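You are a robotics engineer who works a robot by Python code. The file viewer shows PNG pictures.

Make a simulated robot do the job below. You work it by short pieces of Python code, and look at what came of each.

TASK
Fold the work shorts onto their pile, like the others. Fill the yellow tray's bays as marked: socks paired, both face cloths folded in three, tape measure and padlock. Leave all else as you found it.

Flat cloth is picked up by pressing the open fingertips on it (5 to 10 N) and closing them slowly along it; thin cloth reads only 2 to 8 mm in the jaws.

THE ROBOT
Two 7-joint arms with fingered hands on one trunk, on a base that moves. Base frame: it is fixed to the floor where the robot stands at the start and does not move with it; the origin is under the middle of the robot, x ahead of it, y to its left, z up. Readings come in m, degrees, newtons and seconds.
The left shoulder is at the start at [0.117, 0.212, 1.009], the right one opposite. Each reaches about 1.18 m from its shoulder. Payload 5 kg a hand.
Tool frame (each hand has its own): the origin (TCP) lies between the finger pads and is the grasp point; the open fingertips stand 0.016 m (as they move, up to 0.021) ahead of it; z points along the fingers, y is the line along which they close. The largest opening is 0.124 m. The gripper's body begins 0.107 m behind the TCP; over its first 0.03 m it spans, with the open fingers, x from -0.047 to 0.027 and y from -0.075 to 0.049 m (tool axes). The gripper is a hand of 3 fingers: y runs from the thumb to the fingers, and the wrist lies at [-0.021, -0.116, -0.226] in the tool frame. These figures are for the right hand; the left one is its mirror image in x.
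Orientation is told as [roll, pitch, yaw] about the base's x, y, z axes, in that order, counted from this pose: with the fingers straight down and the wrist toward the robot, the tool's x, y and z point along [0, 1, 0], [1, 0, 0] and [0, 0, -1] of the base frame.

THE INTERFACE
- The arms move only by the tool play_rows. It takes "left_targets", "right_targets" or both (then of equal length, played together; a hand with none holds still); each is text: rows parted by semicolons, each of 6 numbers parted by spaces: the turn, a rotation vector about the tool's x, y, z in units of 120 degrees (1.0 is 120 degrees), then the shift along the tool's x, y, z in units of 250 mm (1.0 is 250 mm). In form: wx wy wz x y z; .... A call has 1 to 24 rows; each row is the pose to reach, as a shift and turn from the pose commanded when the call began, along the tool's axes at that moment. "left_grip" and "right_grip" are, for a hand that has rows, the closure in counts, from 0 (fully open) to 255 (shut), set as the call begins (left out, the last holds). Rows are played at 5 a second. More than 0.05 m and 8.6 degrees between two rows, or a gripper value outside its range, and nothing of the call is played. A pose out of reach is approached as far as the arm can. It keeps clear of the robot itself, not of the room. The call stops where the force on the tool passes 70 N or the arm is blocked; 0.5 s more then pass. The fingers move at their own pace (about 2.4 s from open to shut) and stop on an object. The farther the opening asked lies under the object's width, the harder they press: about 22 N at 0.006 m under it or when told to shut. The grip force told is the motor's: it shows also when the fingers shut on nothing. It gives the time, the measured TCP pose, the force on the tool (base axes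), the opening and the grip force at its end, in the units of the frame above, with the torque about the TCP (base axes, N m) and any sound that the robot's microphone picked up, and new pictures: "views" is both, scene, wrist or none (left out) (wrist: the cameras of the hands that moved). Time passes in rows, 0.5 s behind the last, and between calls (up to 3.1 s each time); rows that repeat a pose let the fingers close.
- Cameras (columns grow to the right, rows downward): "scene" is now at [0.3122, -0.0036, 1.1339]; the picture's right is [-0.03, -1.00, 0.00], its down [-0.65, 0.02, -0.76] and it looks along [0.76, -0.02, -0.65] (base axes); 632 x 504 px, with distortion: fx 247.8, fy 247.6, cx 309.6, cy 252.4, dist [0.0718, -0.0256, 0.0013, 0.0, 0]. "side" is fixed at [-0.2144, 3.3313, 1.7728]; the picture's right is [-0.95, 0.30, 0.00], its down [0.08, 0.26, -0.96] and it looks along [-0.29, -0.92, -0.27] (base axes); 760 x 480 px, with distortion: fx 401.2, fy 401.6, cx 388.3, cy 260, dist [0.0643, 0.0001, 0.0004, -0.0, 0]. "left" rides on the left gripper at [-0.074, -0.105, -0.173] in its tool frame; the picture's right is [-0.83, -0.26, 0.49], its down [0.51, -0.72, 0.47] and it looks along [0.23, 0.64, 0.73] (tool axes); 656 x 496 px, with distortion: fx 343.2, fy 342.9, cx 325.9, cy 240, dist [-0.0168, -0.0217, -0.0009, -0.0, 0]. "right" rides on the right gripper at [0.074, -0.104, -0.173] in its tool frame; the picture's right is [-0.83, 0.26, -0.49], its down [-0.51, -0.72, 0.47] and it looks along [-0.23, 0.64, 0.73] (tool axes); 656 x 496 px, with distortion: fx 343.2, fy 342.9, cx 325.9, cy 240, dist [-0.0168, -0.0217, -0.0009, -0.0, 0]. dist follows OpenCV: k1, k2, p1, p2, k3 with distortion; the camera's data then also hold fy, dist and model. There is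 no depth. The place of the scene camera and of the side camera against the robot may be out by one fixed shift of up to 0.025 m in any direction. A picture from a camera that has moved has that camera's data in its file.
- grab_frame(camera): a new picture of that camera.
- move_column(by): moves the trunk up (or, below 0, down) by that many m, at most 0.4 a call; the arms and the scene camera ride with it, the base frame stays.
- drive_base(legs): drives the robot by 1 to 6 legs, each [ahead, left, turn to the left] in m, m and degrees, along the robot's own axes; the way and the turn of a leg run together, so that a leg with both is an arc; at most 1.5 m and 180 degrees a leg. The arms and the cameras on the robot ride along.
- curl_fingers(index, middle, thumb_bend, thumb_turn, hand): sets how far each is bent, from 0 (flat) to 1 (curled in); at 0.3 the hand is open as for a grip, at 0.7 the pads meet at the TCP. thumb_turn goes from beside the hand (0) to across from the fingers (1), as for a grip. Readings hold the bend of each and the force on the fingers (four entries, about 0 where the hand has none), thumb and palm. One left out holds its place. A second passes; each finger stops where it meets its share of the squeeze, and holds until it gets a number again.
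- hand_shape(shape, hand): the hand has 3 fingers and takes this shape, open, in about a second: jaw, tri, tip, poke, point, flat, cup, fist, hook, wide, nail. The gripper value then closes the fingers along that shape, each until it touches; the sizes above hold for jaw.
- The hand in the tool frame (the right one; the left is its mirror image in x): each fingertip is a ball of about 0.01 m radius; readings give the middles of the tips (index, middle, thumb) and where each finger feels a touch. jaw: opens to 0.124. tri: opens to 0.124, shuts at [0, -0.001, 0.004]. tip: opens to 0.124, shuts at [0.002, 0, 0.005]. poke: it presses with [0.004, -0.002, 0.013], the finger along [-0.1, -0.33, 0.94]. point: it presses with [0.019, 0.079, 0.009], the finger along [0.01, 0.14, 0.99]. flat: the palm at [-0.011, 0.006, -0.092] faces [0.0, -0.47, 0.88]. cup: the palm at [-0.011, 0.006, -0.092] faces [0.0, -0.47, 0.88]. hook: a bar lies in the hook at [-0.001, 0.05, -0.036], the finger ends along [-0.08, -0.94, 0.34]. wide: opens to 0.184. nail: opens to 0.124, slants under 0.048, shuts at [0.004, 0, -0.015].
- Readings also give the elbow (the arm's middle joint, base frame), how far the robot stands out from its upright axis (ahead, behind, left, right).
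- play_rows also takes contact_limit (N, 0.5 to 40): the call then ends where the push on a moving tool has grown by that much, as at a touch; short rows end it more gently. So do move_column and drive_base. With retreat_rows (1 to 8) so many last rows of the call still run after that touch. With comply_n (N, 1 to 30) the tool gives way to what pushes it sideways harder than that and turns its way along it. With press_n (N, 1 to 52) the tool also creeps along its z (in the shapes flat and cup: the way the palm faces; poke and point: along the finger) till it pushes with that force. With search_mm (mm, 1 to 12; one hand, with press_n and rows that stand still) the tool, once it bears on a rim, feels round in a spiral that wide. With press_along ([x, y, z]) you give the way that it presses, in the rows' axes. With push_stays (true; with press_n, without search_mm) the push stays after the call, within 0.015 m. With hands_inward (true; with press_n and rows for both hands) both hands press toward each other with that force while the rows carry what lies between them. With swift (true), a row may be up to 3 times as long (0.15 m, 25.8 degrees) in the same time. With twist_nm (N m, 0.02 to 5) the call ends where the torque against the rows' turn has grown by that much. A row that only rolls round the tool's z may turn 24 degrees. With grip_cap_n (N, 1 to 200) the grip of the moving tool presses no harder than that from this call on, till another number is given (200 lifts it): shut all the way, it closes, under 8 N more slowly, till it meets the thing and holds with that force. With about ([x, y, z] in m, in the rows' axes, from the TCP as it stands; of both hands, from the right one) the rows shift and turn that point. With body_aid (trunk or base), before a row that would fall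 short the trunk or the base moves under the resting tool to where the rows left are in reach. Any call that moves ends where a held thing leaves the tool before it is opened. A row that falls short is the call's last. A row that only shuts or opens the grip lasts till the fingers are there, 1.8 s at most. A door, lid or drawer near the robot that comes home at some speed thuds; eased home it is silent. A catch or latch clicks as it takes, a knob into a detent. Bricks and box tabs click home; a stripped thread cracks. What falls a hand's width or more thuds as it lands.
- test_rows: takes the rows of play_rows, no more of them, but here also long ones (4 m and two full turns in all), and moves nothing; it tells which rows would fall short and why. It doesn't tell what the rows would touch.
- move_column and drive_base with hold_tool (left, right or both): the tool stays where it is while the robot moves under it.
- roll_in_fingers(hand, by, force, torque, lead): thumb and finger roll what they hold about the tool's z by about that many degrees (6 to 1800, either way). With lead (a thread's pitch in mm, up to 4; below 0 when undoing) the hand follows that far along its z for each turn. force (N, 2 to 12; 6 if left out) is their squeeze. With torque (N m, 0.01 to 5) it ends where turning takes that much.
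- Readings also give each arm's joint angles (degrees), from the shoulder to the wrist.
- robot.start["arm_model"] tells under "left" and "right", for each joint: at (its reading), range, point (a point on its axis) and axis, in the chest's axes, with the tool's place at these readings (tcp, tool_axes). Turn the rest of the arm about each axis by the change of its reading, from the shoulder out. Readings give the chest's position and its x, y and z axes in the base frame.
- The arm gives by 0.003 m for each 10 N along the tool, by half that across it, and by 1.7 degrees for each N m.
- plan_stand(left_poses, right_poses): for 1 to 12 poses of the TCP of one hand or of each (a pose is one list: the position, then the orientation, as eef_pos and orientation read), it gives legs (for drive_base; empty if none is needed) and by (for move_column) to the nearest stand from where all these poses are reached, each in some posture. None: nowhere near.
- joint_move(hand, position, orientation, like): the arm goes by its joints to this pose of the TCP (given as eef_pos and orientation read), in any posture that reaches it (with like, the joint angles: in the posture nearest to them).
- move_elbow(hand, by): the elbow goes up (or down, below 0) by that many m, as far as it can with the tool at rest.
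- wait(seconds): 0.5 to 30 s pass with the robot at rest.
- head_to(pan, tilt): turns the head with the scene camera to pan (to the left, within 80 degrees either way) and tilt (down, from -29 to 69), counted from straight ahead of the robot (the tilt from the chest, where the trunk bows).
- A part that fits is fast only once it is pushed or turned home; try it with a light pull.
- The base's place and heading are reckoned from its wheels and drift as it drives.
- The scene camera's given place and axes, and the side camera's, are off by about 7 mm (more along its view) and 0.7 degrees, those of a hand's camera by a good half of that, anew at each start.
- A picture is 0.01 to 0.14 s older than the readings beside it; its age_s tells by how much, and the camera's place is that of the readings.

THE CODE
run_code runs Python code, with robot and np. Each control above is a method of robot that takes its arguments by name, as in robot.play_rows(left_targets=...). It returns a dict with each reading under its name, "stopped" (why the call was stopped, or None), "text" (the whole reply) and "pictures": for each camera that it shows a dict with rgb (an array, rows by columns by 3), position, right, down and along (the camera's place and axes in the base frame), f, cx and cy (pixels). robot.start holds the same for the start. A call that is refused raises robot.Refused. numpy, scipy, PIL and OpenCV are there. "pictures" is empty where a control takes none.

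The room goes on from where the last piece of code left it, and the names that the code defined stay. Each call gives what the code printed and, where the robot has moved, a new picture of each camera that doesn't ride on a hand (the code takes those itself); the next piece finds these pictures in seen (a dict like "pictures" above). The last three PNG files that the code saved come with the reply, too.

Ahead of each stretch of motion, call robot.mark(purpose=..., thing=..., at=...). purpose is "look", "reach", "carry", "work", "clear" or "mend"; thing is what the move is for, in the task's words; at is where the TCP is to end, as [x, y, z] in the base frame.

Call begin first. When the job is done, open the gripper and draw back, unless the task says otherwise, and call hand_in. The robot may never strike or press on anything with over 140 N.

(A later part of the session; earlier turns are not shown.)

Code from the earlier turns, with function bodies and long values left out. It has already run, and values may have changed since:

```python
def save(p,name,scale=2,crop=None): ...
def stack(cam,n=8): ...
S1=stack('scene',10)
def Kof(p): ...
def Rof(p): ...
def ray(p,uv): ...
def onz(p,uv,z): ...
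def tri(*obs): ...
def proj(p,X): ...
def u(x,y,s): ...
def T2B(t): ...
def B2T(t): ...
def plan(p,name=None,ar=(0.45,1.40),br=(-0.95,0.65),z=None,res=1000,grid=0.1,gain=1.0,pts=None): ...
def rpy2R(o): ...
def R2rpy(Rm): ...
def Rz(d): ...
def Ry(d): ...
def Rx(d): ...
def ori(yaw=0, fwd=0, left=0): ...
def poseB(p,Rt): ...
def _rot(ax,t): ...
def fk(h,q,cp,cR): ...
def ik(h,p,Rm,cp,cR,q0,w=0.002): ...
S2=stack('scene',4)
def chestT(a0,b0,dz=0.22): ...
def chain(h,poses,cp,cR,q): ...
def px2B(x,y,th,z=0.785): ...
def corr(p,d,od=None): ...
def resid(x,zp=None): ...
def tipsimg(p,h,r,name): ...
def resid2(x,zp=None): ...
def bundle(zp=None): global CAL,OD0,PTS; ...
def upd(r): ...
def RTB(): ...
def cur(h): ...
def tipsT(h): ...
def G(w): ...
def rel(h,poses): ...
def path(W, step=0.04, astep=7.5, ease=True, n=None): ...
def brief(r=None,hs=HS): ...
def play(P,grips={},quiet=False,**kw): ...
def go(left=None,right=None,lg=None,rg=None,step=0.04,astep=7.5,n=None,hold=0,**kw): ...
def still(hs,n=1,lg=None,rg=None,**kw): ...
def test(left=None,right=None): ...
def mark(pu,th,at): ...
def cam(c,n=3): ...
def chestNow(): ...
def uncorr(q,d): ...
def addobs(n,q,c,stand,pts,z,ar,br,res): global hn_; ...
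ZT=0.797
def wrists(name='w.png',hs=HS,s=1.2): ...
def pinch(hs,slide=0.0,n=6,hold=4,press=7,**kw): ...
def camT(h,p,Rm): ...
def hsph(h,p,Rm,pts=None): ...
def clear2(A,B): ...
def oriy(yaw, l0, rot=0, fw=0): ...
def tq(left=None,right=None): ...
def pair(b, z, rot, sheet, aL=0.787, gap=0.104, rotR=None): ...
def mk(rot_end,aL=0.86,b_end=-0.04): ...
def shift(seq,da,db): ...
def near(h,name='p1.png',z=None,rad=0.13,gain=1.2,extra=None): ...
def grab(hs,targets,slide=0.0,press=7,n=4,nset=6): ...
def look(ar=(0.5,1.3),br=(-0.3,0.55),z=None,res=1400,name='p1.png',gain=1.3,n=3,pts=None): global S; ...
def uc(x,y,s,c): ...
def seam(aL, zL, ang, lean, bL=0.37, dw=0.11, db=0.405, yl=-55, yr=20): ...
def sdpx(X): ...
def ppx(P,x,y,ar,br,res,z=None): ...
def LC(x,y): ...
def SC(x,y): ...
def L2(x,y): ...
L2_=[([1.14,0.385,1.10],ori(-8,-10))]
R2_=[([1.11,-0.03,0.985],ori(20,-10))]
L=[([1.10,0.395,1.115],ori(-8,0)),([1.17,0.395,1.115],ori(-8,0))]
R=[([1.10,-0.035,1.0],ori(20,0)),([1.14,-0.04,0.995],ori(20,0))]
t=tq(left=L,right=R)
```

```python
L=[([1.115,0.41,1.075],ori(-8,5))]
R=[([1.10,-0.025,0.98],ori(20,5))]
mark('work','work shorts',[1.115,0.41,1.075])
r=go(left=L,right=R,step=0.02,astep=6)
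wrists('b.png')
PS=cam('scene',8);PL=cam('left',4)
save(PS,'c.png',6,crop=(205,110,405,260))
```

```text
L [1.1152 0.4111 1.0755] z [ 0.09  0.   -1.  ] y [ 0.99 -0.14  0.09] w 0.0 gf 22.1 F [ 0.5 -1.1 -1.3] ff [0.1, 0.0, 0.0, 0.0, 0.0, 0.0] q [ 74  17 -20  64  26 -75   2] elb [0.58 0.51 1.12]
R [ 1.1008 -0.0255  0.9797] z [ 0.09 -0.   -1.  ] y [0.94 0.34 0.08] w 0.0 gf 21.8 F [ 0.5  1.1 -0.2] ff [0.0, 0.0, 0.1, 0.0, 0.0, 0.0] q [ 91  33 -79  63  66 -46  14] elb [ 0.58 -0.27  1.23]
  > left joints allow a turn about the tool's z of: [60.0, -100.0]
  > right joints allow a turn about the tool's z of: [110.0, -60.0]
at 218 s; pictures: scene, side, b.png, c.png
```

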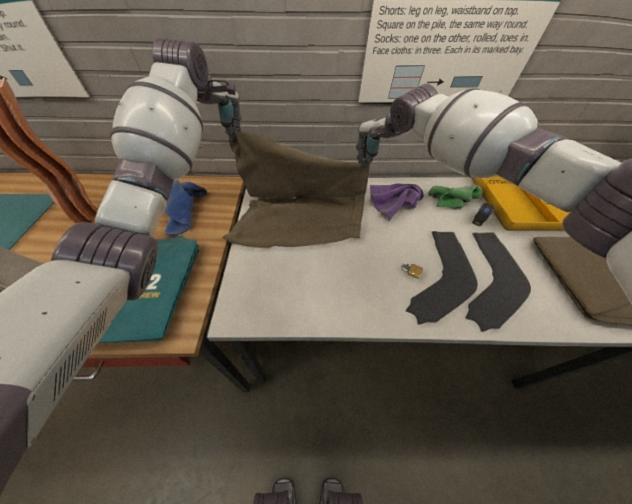

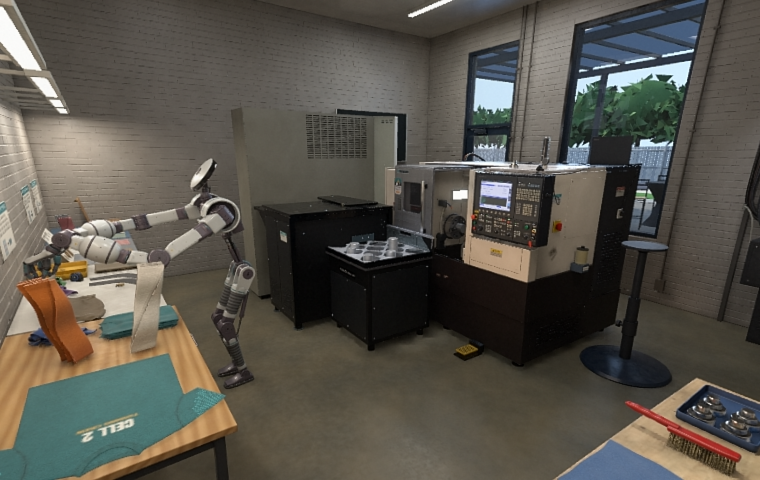

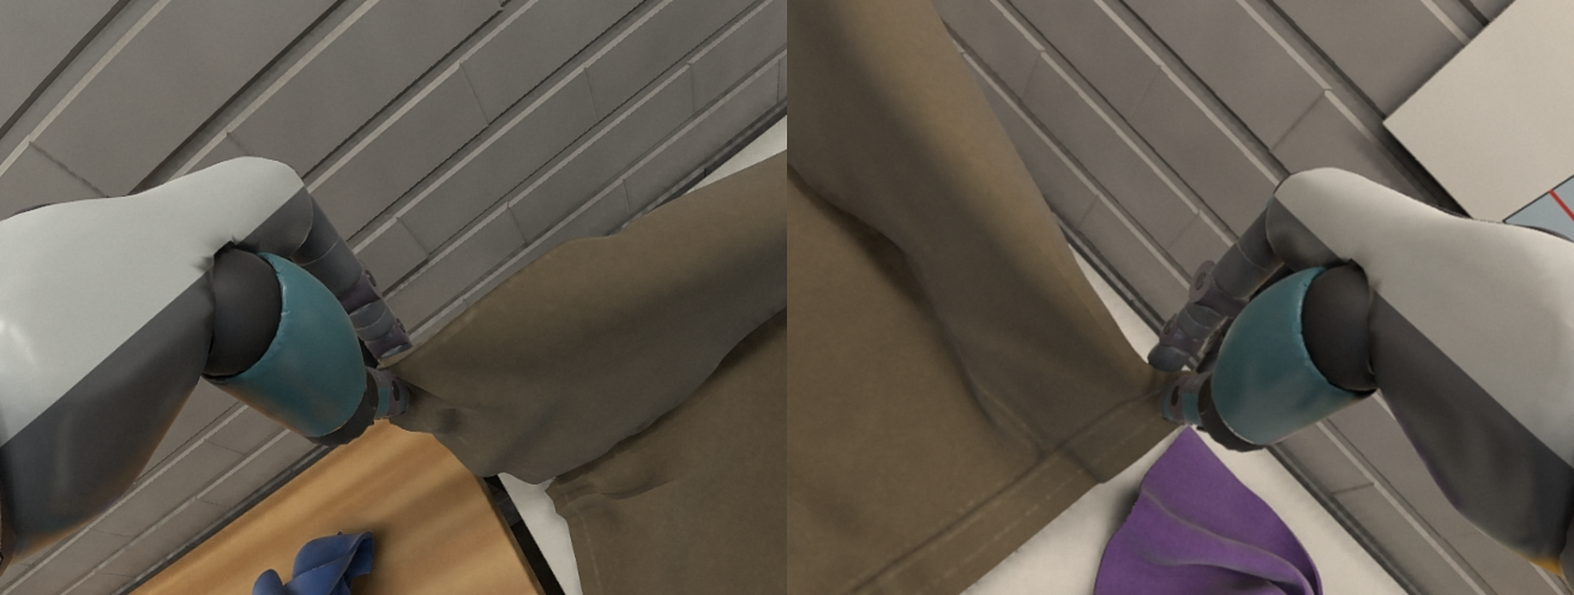

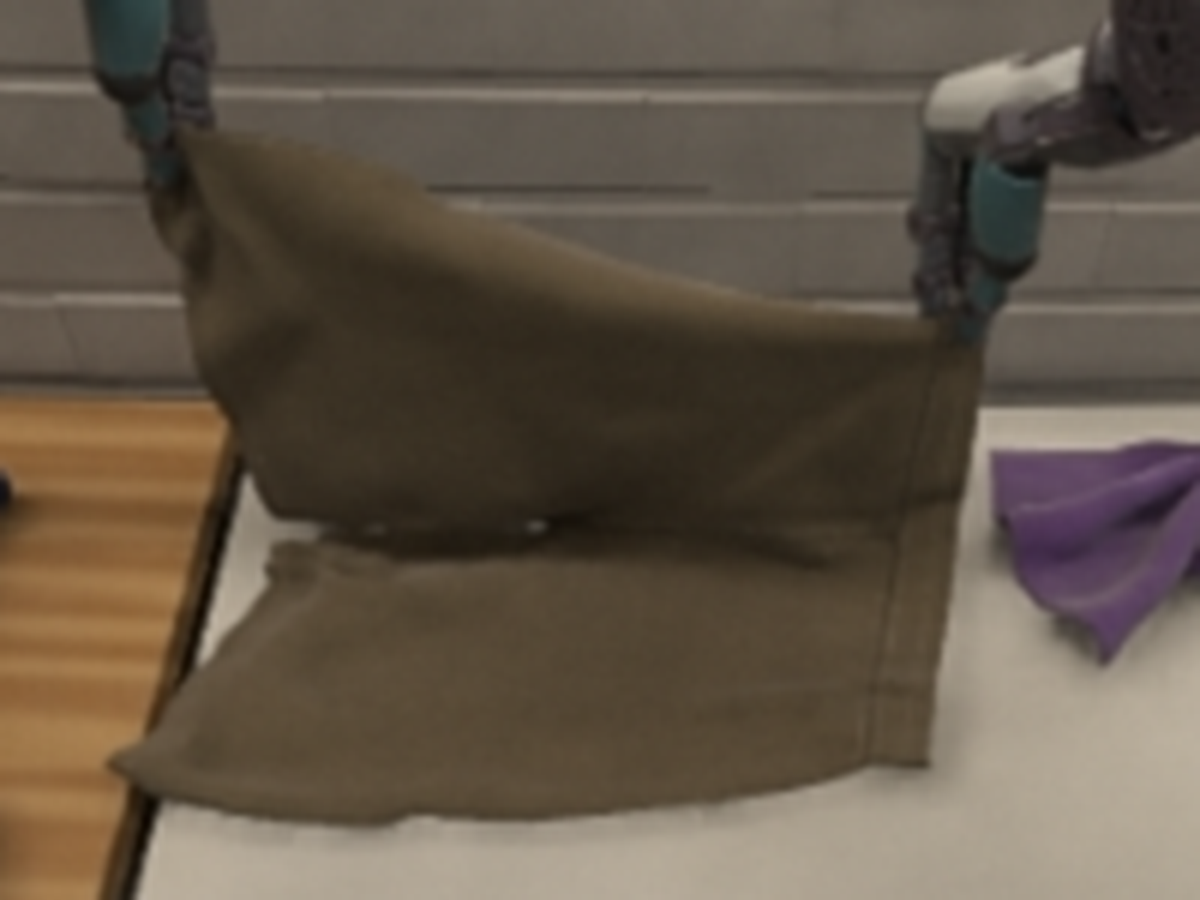

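```python
L=[([1.085,0.415,1.03],ori(-8,10)),([1.03,0.42,0.985],ori(-8,20)),([0.96,0.428,0.915],ori(-8,28)),([0.895,0.435,0.848],ori(-8,33))]
R=[([1.075,-0.02,0.955],ori(20,10)),([1.04,-0.015,0.92],ori(20,20)),([0.99,-0.01,0.87],ori(20,28)),([0.95,-0.006,0.832],ori(20,33))]
t=tq(left=L,right=R);print(t)
if 'short' not in t:
    mark('work','work shorts',[0.895,0.435,0.848])
    r=go(left=L,right=R,step=0.02,astep=6)
    look((0.5,1.3),(-0.3,0.6),name='a.png',res=1200)
    wrists('b.png')
```

```text
every row is in reach
L [0.8955 0.4346 0.8473] z [ 0.54 -0.   -0.84] y [ 0.83 -0.14  0.54] w 0.0 gf 21.9 F [ 0.6 -0.5 -0.6] ff [0.1, 0.0, 0.1, 0.0, 0.1, 0.1] q [ 22  24 -10 103  10 -35  11] elb [0.25 0.57 0.9 ]
R [ 0.9493 -0.0061  0.8318] z [ 0.55  0.   -0.84] y [0.79 0.35 0.51] w 0.0 gf 21.7 F [0.4 0.3 0.5] ff [0.0, 0.0, 0.0, 0.1, 0.0, 0.1] q [ 53  43 -61  94 -10 -33  60] elb [ 0.41 -0.35  1.05]
  > left joints allow a turn about the tool's z of: [270.0, -220.0]
  > right joints allow a turn about the tool's z of: [210.0, -300.0]
at 222 s; pictures: scene, side, a.png, b.png
```

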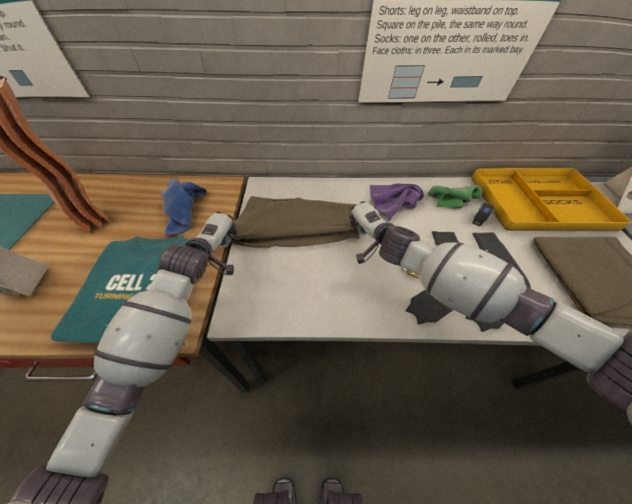

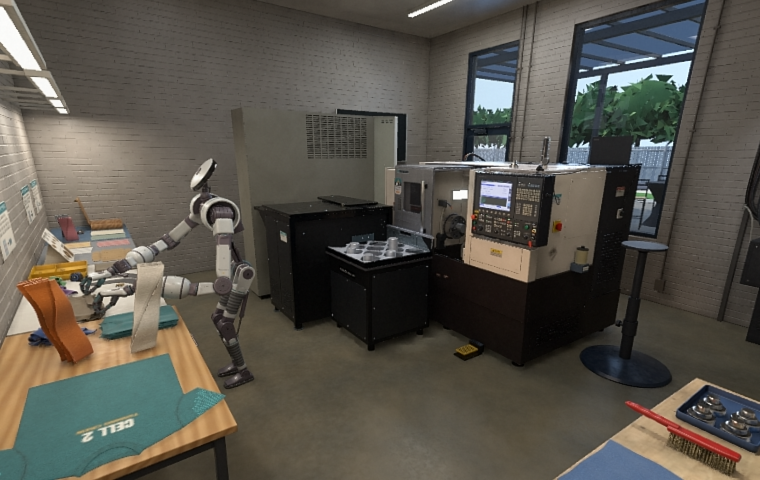

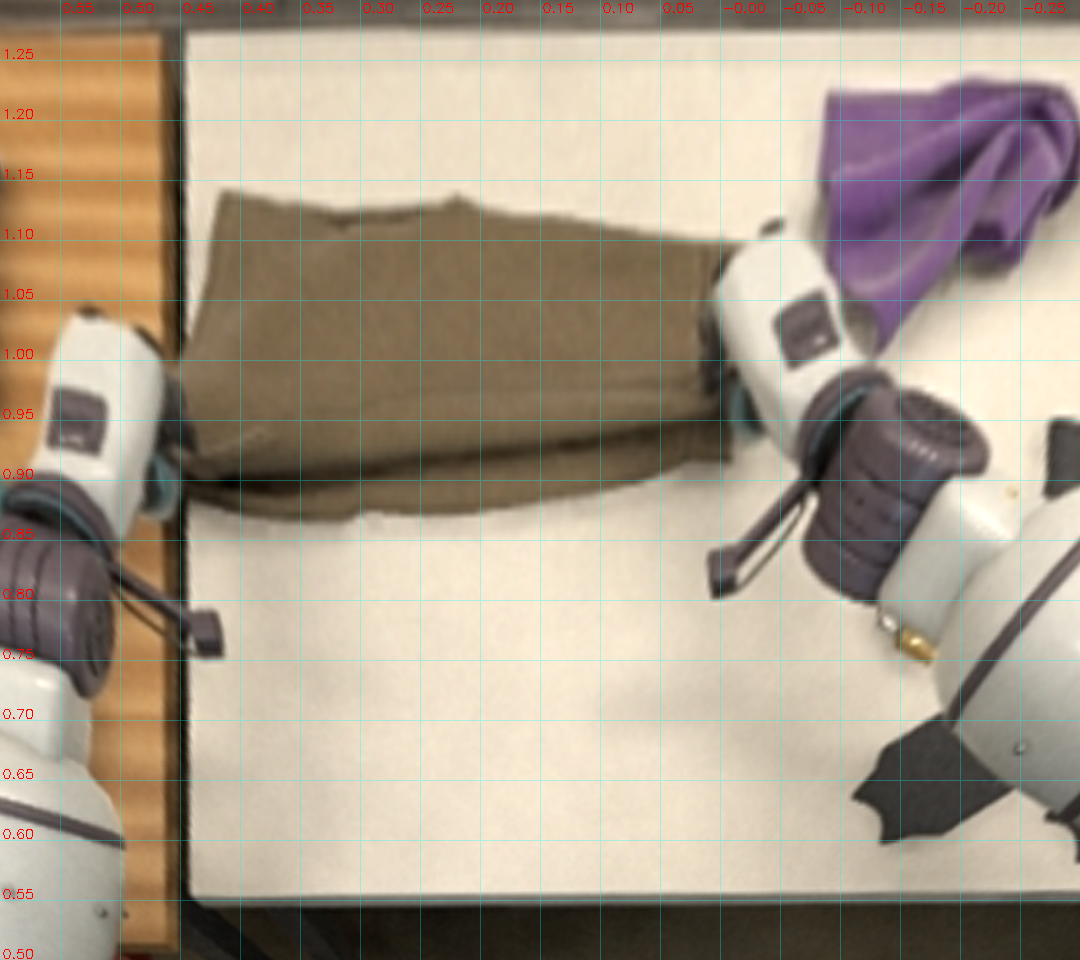

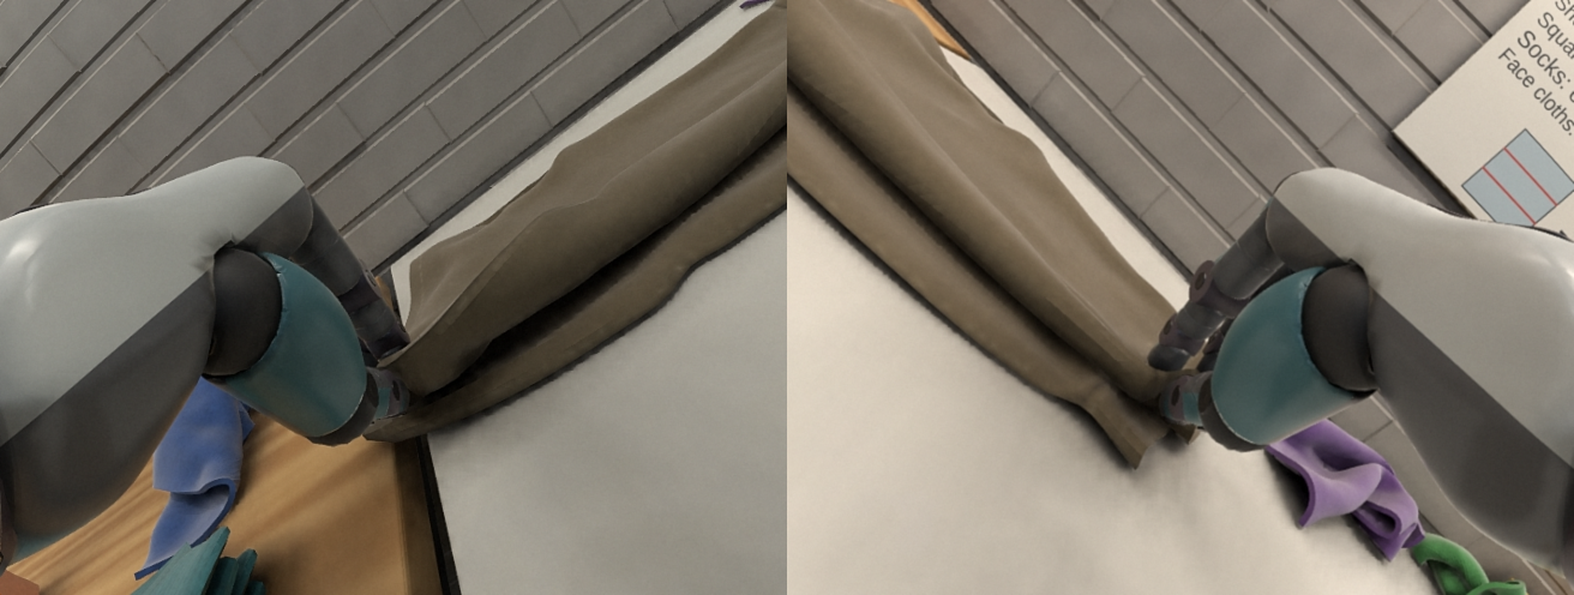

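```python
mark('clear','work shorts',[0.90,0.42,0.91])
r=still(['left','right'],n=4,lg=G(0.065),rg=G(0.065),quiet=True)
L=[([0.885,0.435,0.885],ori(-10,28)),([0.93,0.39,0.92],ori(-50,10))]
R=[([0.94,-0.006,0.87],ori(22,28)),([0.93,0.01,0.91],ori(55,10))]
r=go(left=L,right=R,step=0.03,astep=8,quiet=True)
mark('reach','work shorts',[1.05,0.39,0.92])
r=robot.drive_base(legs=[[0.12,0,0]]); upd(r); brief(); print(chestNow())
look((0.6,1.3),(-0.2,0.6),name='a.png',res=1400)
for yl in (-90,-75,-60):
    print(yl,tq(left=[([1.095,0.355,0.825],ori(yl))],right=[([1.075,0.03,0.815],ori(-yl))]))
```

```text
L [1.0498 0.3934 0.921 ] z [ 0.18  0.   -0.98] y [ 0.63 -0.77  0.11] w 0.0653 gf 0.0 F [0.6 0.1 0.2] ff [0.0, 0.0, 0.0, 0.0, 0.1, 0.0] q [ 54  38 -33  90  62 -61 -28] elb [0.55 0.66 1.05]
R [1.0508 0.0121 0.9102] z [ 0.18  0.   -0.98] y [0.56 0.82 0.1 ] w 0.066 gf 0.1 F [0.1 0.5 0.5] ff [0.0, 0.1, 0.0, 0.0, 0.0, 0.0] q [  97   46 -103   89   85  -27  -14] elb [ 0.65 -0.36  1.27]
(array([0.272 , 0.1669, 1.3426]), array([[ 0.9614, -0.0069,  0.2749],
       [ 0.0067,  1.    ,  0.0019],
       [-0.2749,  0.    ,  0.9615]]))
-90 every row is in reach
-75 every row is in reach
-60 every row is in reach
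at 228 s; pictures: scene, side, a.png
```

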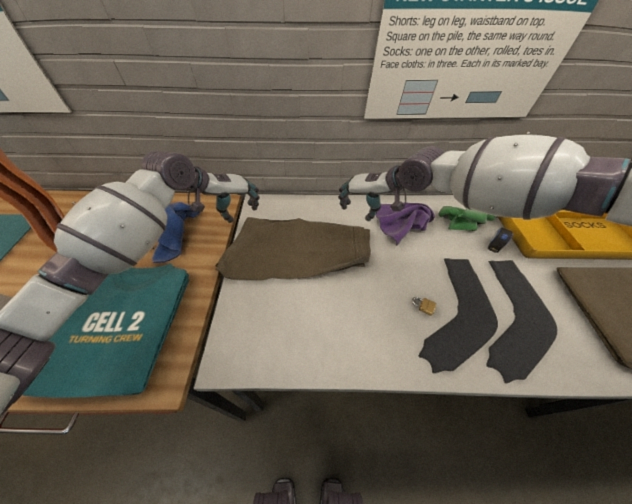

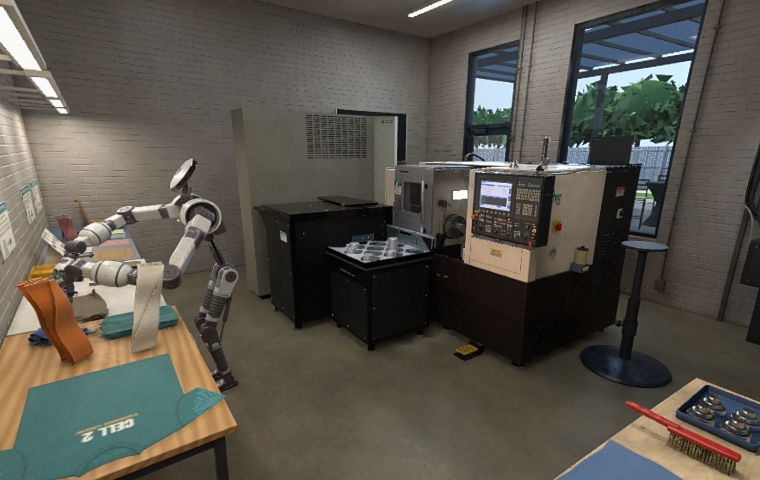

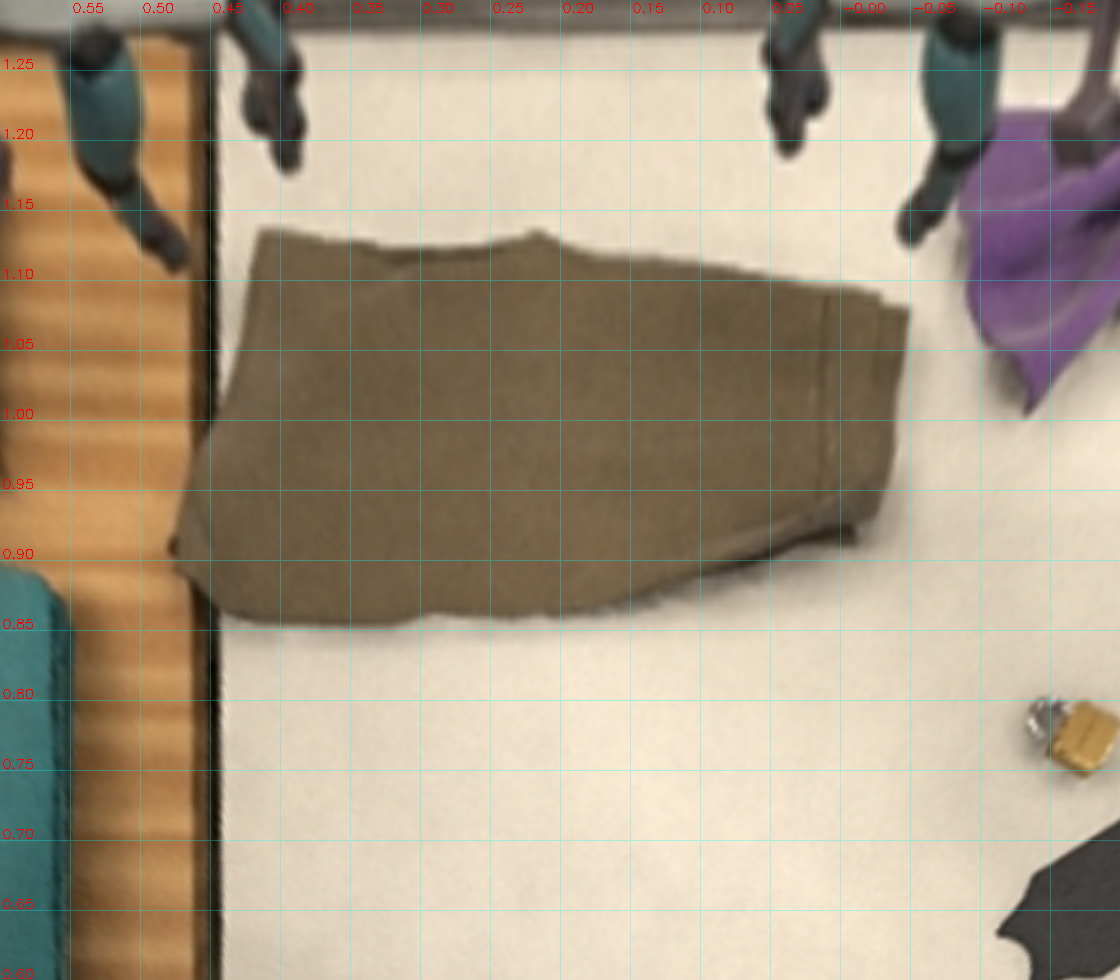

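```python
import os,glob
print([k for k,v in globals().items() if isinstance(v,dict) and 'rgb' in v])
print(sorted(glob.glob('*.png')))
wrists('b.png',s=1.4)
P0=robot.start['pictures']['scene']; print(P0.keys())
save(P0,'c.png',2.4)
```

```text
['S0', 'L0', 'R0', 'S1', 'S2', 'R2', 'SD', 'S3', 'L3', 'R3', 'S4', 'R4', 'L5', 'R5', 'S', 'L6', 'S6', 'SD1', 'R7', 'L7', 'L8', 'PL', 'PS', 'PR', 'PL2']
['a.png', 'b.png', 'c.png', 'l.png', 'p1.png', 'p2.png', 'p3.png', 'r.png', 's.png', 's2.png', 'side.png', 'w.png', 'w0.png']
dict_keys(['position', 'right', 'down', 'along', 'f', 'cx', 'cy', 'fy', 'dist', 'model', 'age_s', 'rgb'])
at 228 s; pictures: b.png, c.png
```

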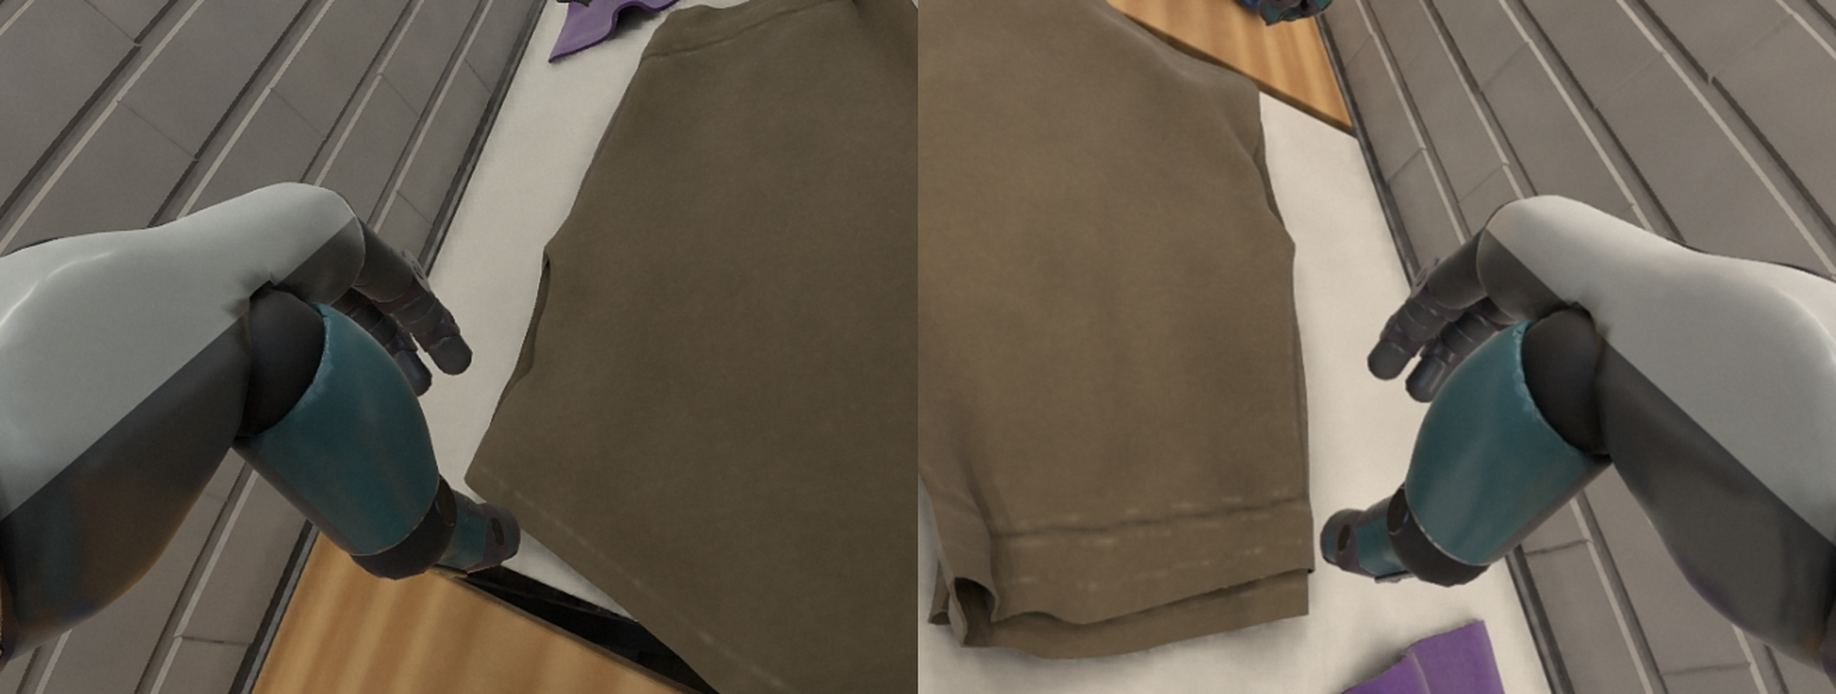

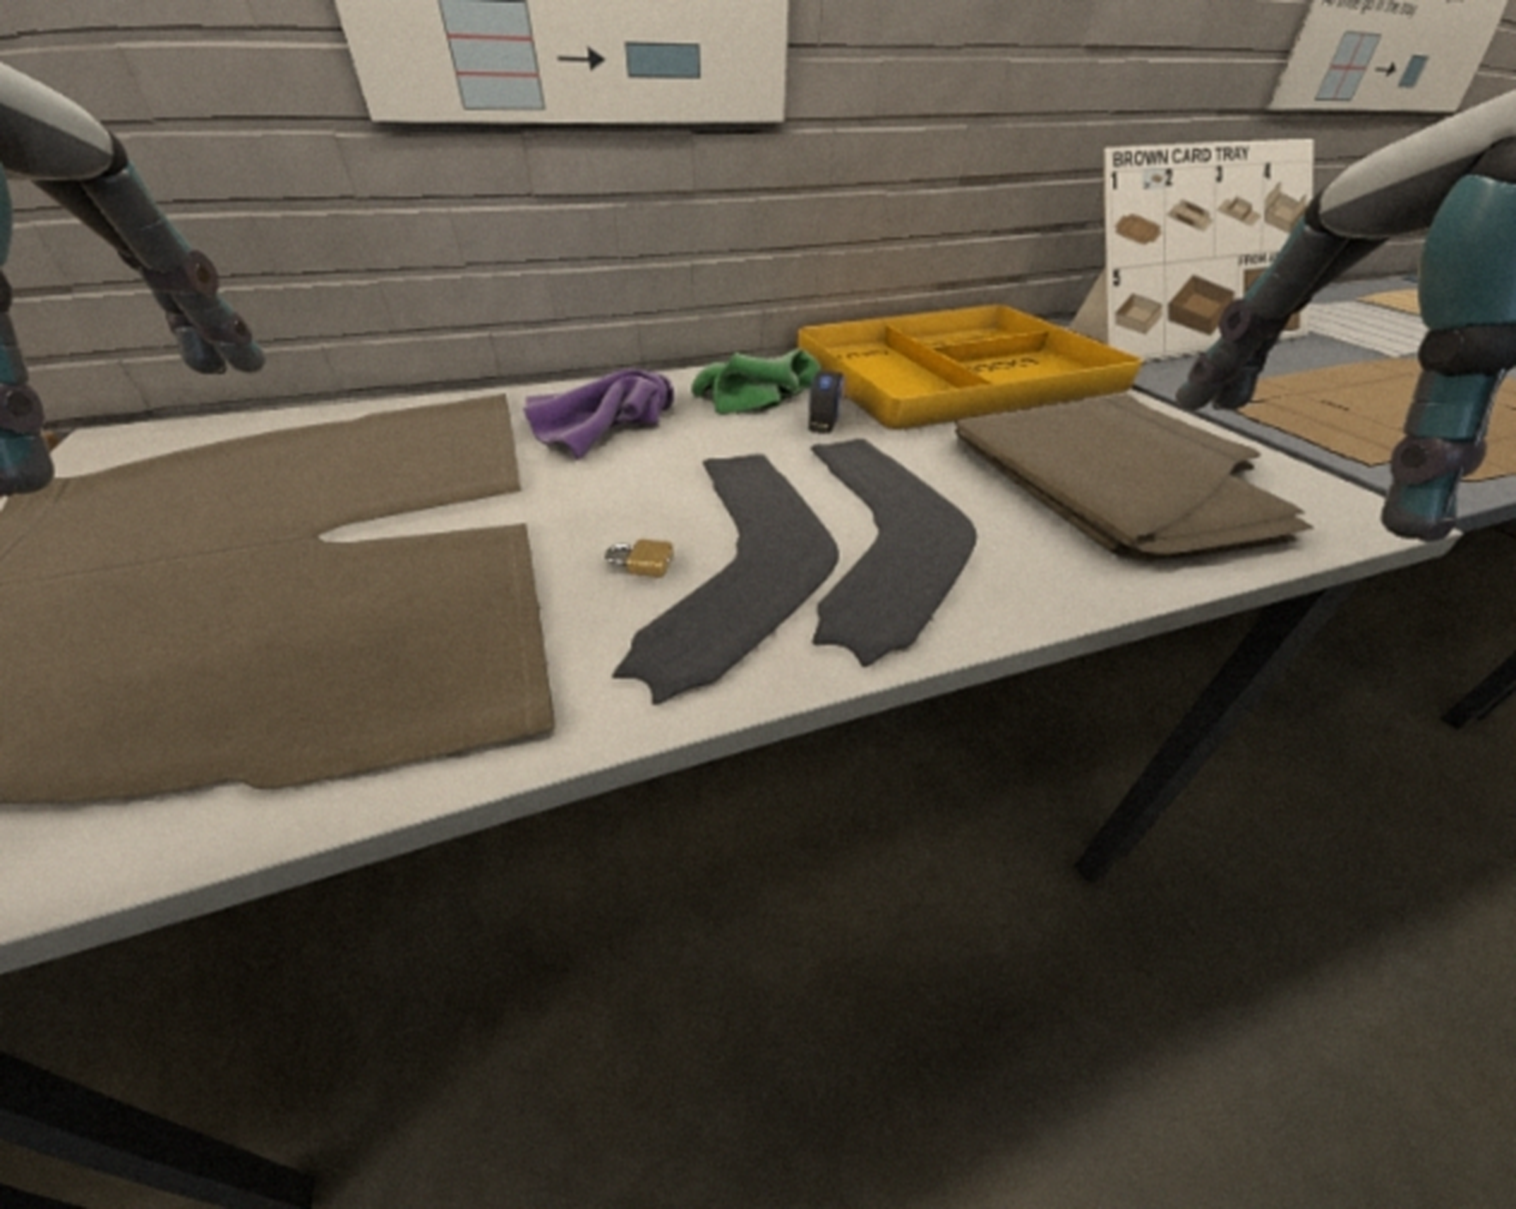

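```python
for k in ['S0','S1','S2','S3','S4']:
    print(k,np.round(B2T(np.array(globals()[k]['position'])),3))
plan(S1,'a.png',ar=(0.5,1.3),br=(-0.95,0.5),res=1100,grid=0.05,gain=1.3)
plan(S2,'b.png',ar=(0.5,1.3),br=(-0.95,0.5),res=1100,grid=0.05,gain=1.3)
```

```text
S0 [ 0.297 -0.097  1.134]
S1 [ 0.317 -0.077  1.209]
S2 [ 0.225 -0.071  1.345]
S3 [0.514 0.164 1.344]
S4 [0.463 0.163 1.475]
at 228 s; pictures: a.png, b.png
```

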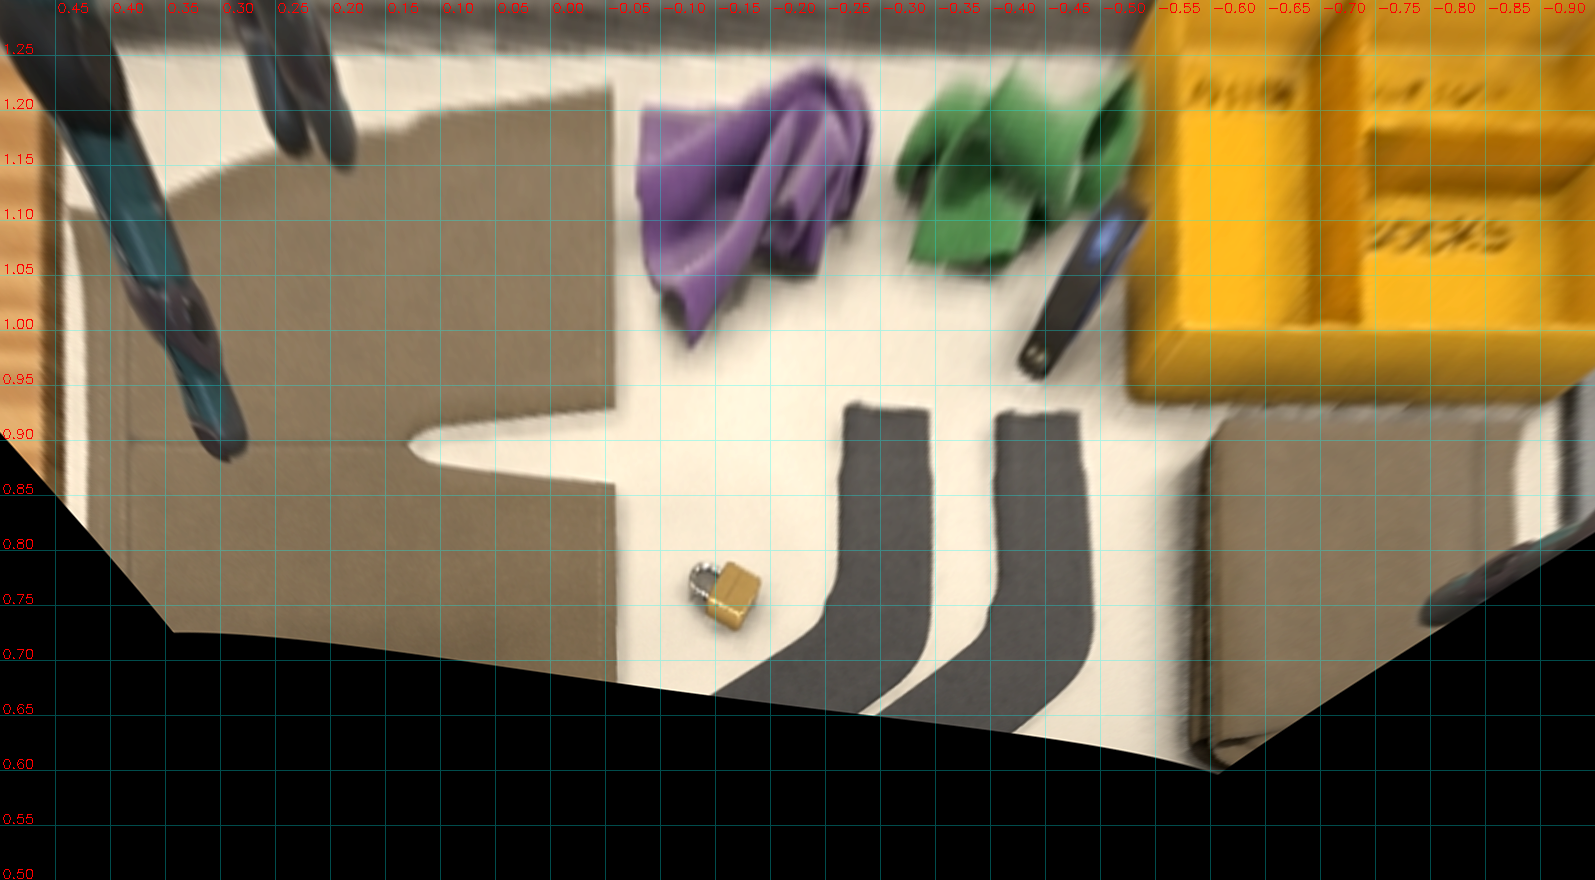

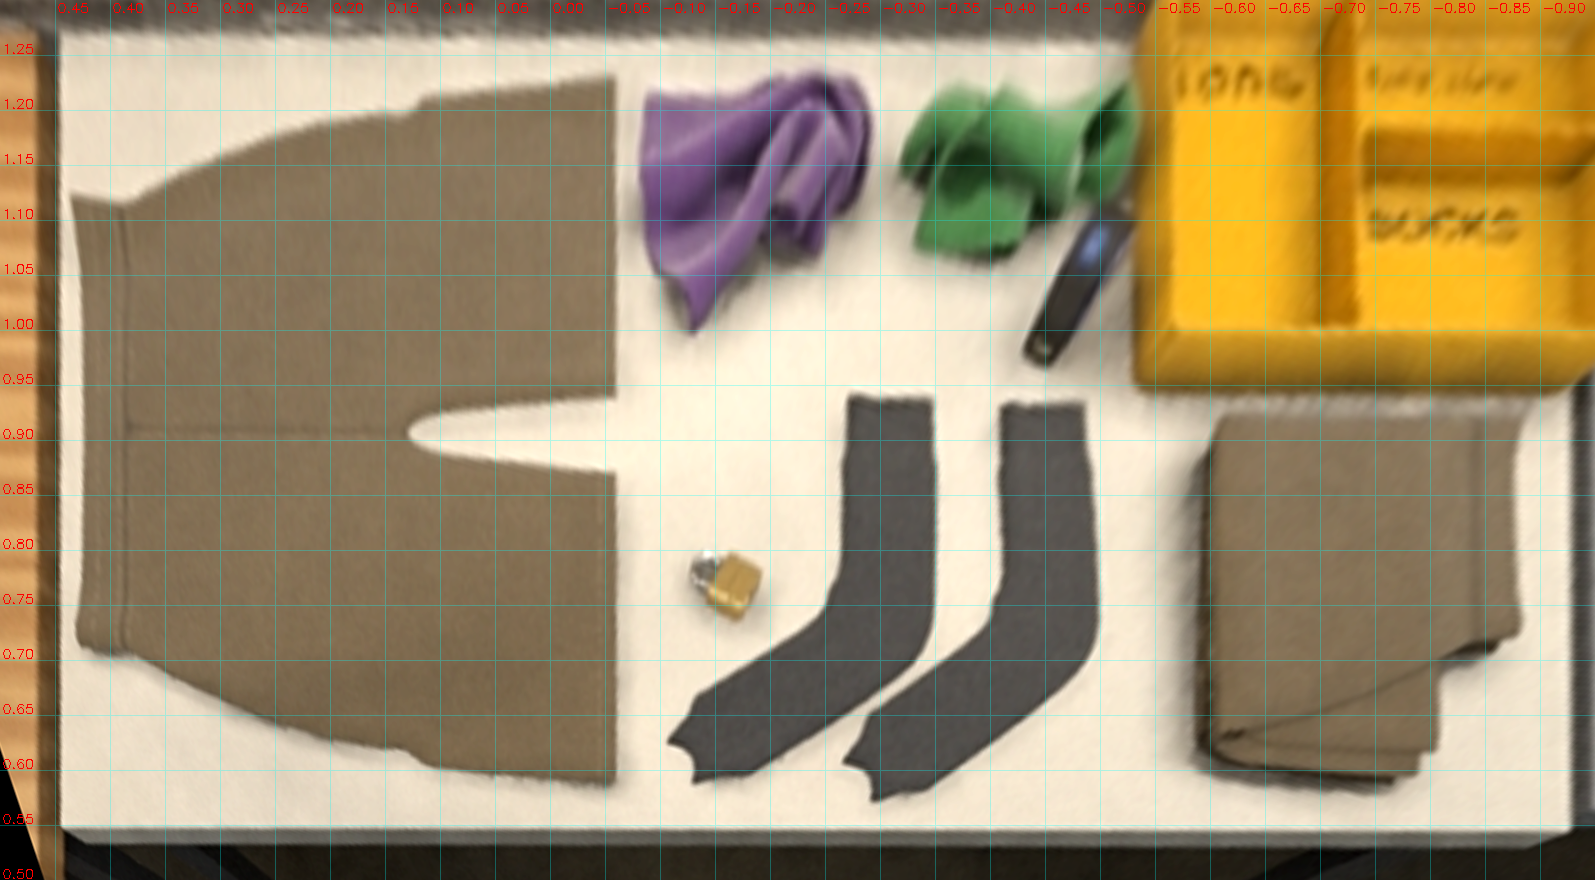

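```python
L=[([0.97,0.32,0.905],ori(-78,4)),([0.912,0.245,0.872],ori(-102))]
R=[([1.07,0.11,0.895],ori(68,4)),([1.08,0.198,0.862],ori(78))]
t=tq(left=L+[([0.912,0.245,0.822],ori(-102))],right=R+[([1.08,0.198,0.812],ori(78))]);print(t)
if 'short' not in t:
    mark('reach','work shorts',[0.912,0.245,0.872])
    r=go(left=L,right=R,lg=G(0.08),rg=G(0.08),step=0.03,astep=7)
    near('left','a.png',ZT+0.016,rad=0.15); near('right','b.png',ZT+0.006,rad=0.15)
    look((0.6,1.3),(-0.2,0.6),name='c.png',res=1400,pts=[p for h in ('left','right') for p in tipsT(h)])
```

```text
every row is in reach
L [0.9123 0.2446 0.8723] z [ 0. -0. -1.] y [-0.21 -0.98  0.  ] w 0.0789 gf 0.0 F [ 1.1 -0.   0.4] ff [0.0, 0.1, 0.0, 0.1, 0.1, 0.1] q [ 58  30 -46  89  82 -84 -63] elb [0.59 0.6  1.04]
R [1.0807 0.1984 0.8623] z [-0.  0. -1.] y [0.21 0.98 0.  ] w 0.0802 gf 0.1 F [0.1 0.5 0.4] ff [0.1, 0.0, 0.1, 0.0, 0.0, 0.0] q [ 90  20 -94  60 110 -47 -51] elb [ 0.74 -0.17  1.21]
  > left joints allow a turn about the tool's z of: [130.0, -190.0]
  > right joints allow a turn about the tool's z of: [20.0, -40.0]
at 231 s; pictures: scene, side, a.png, b.png, c.png
```

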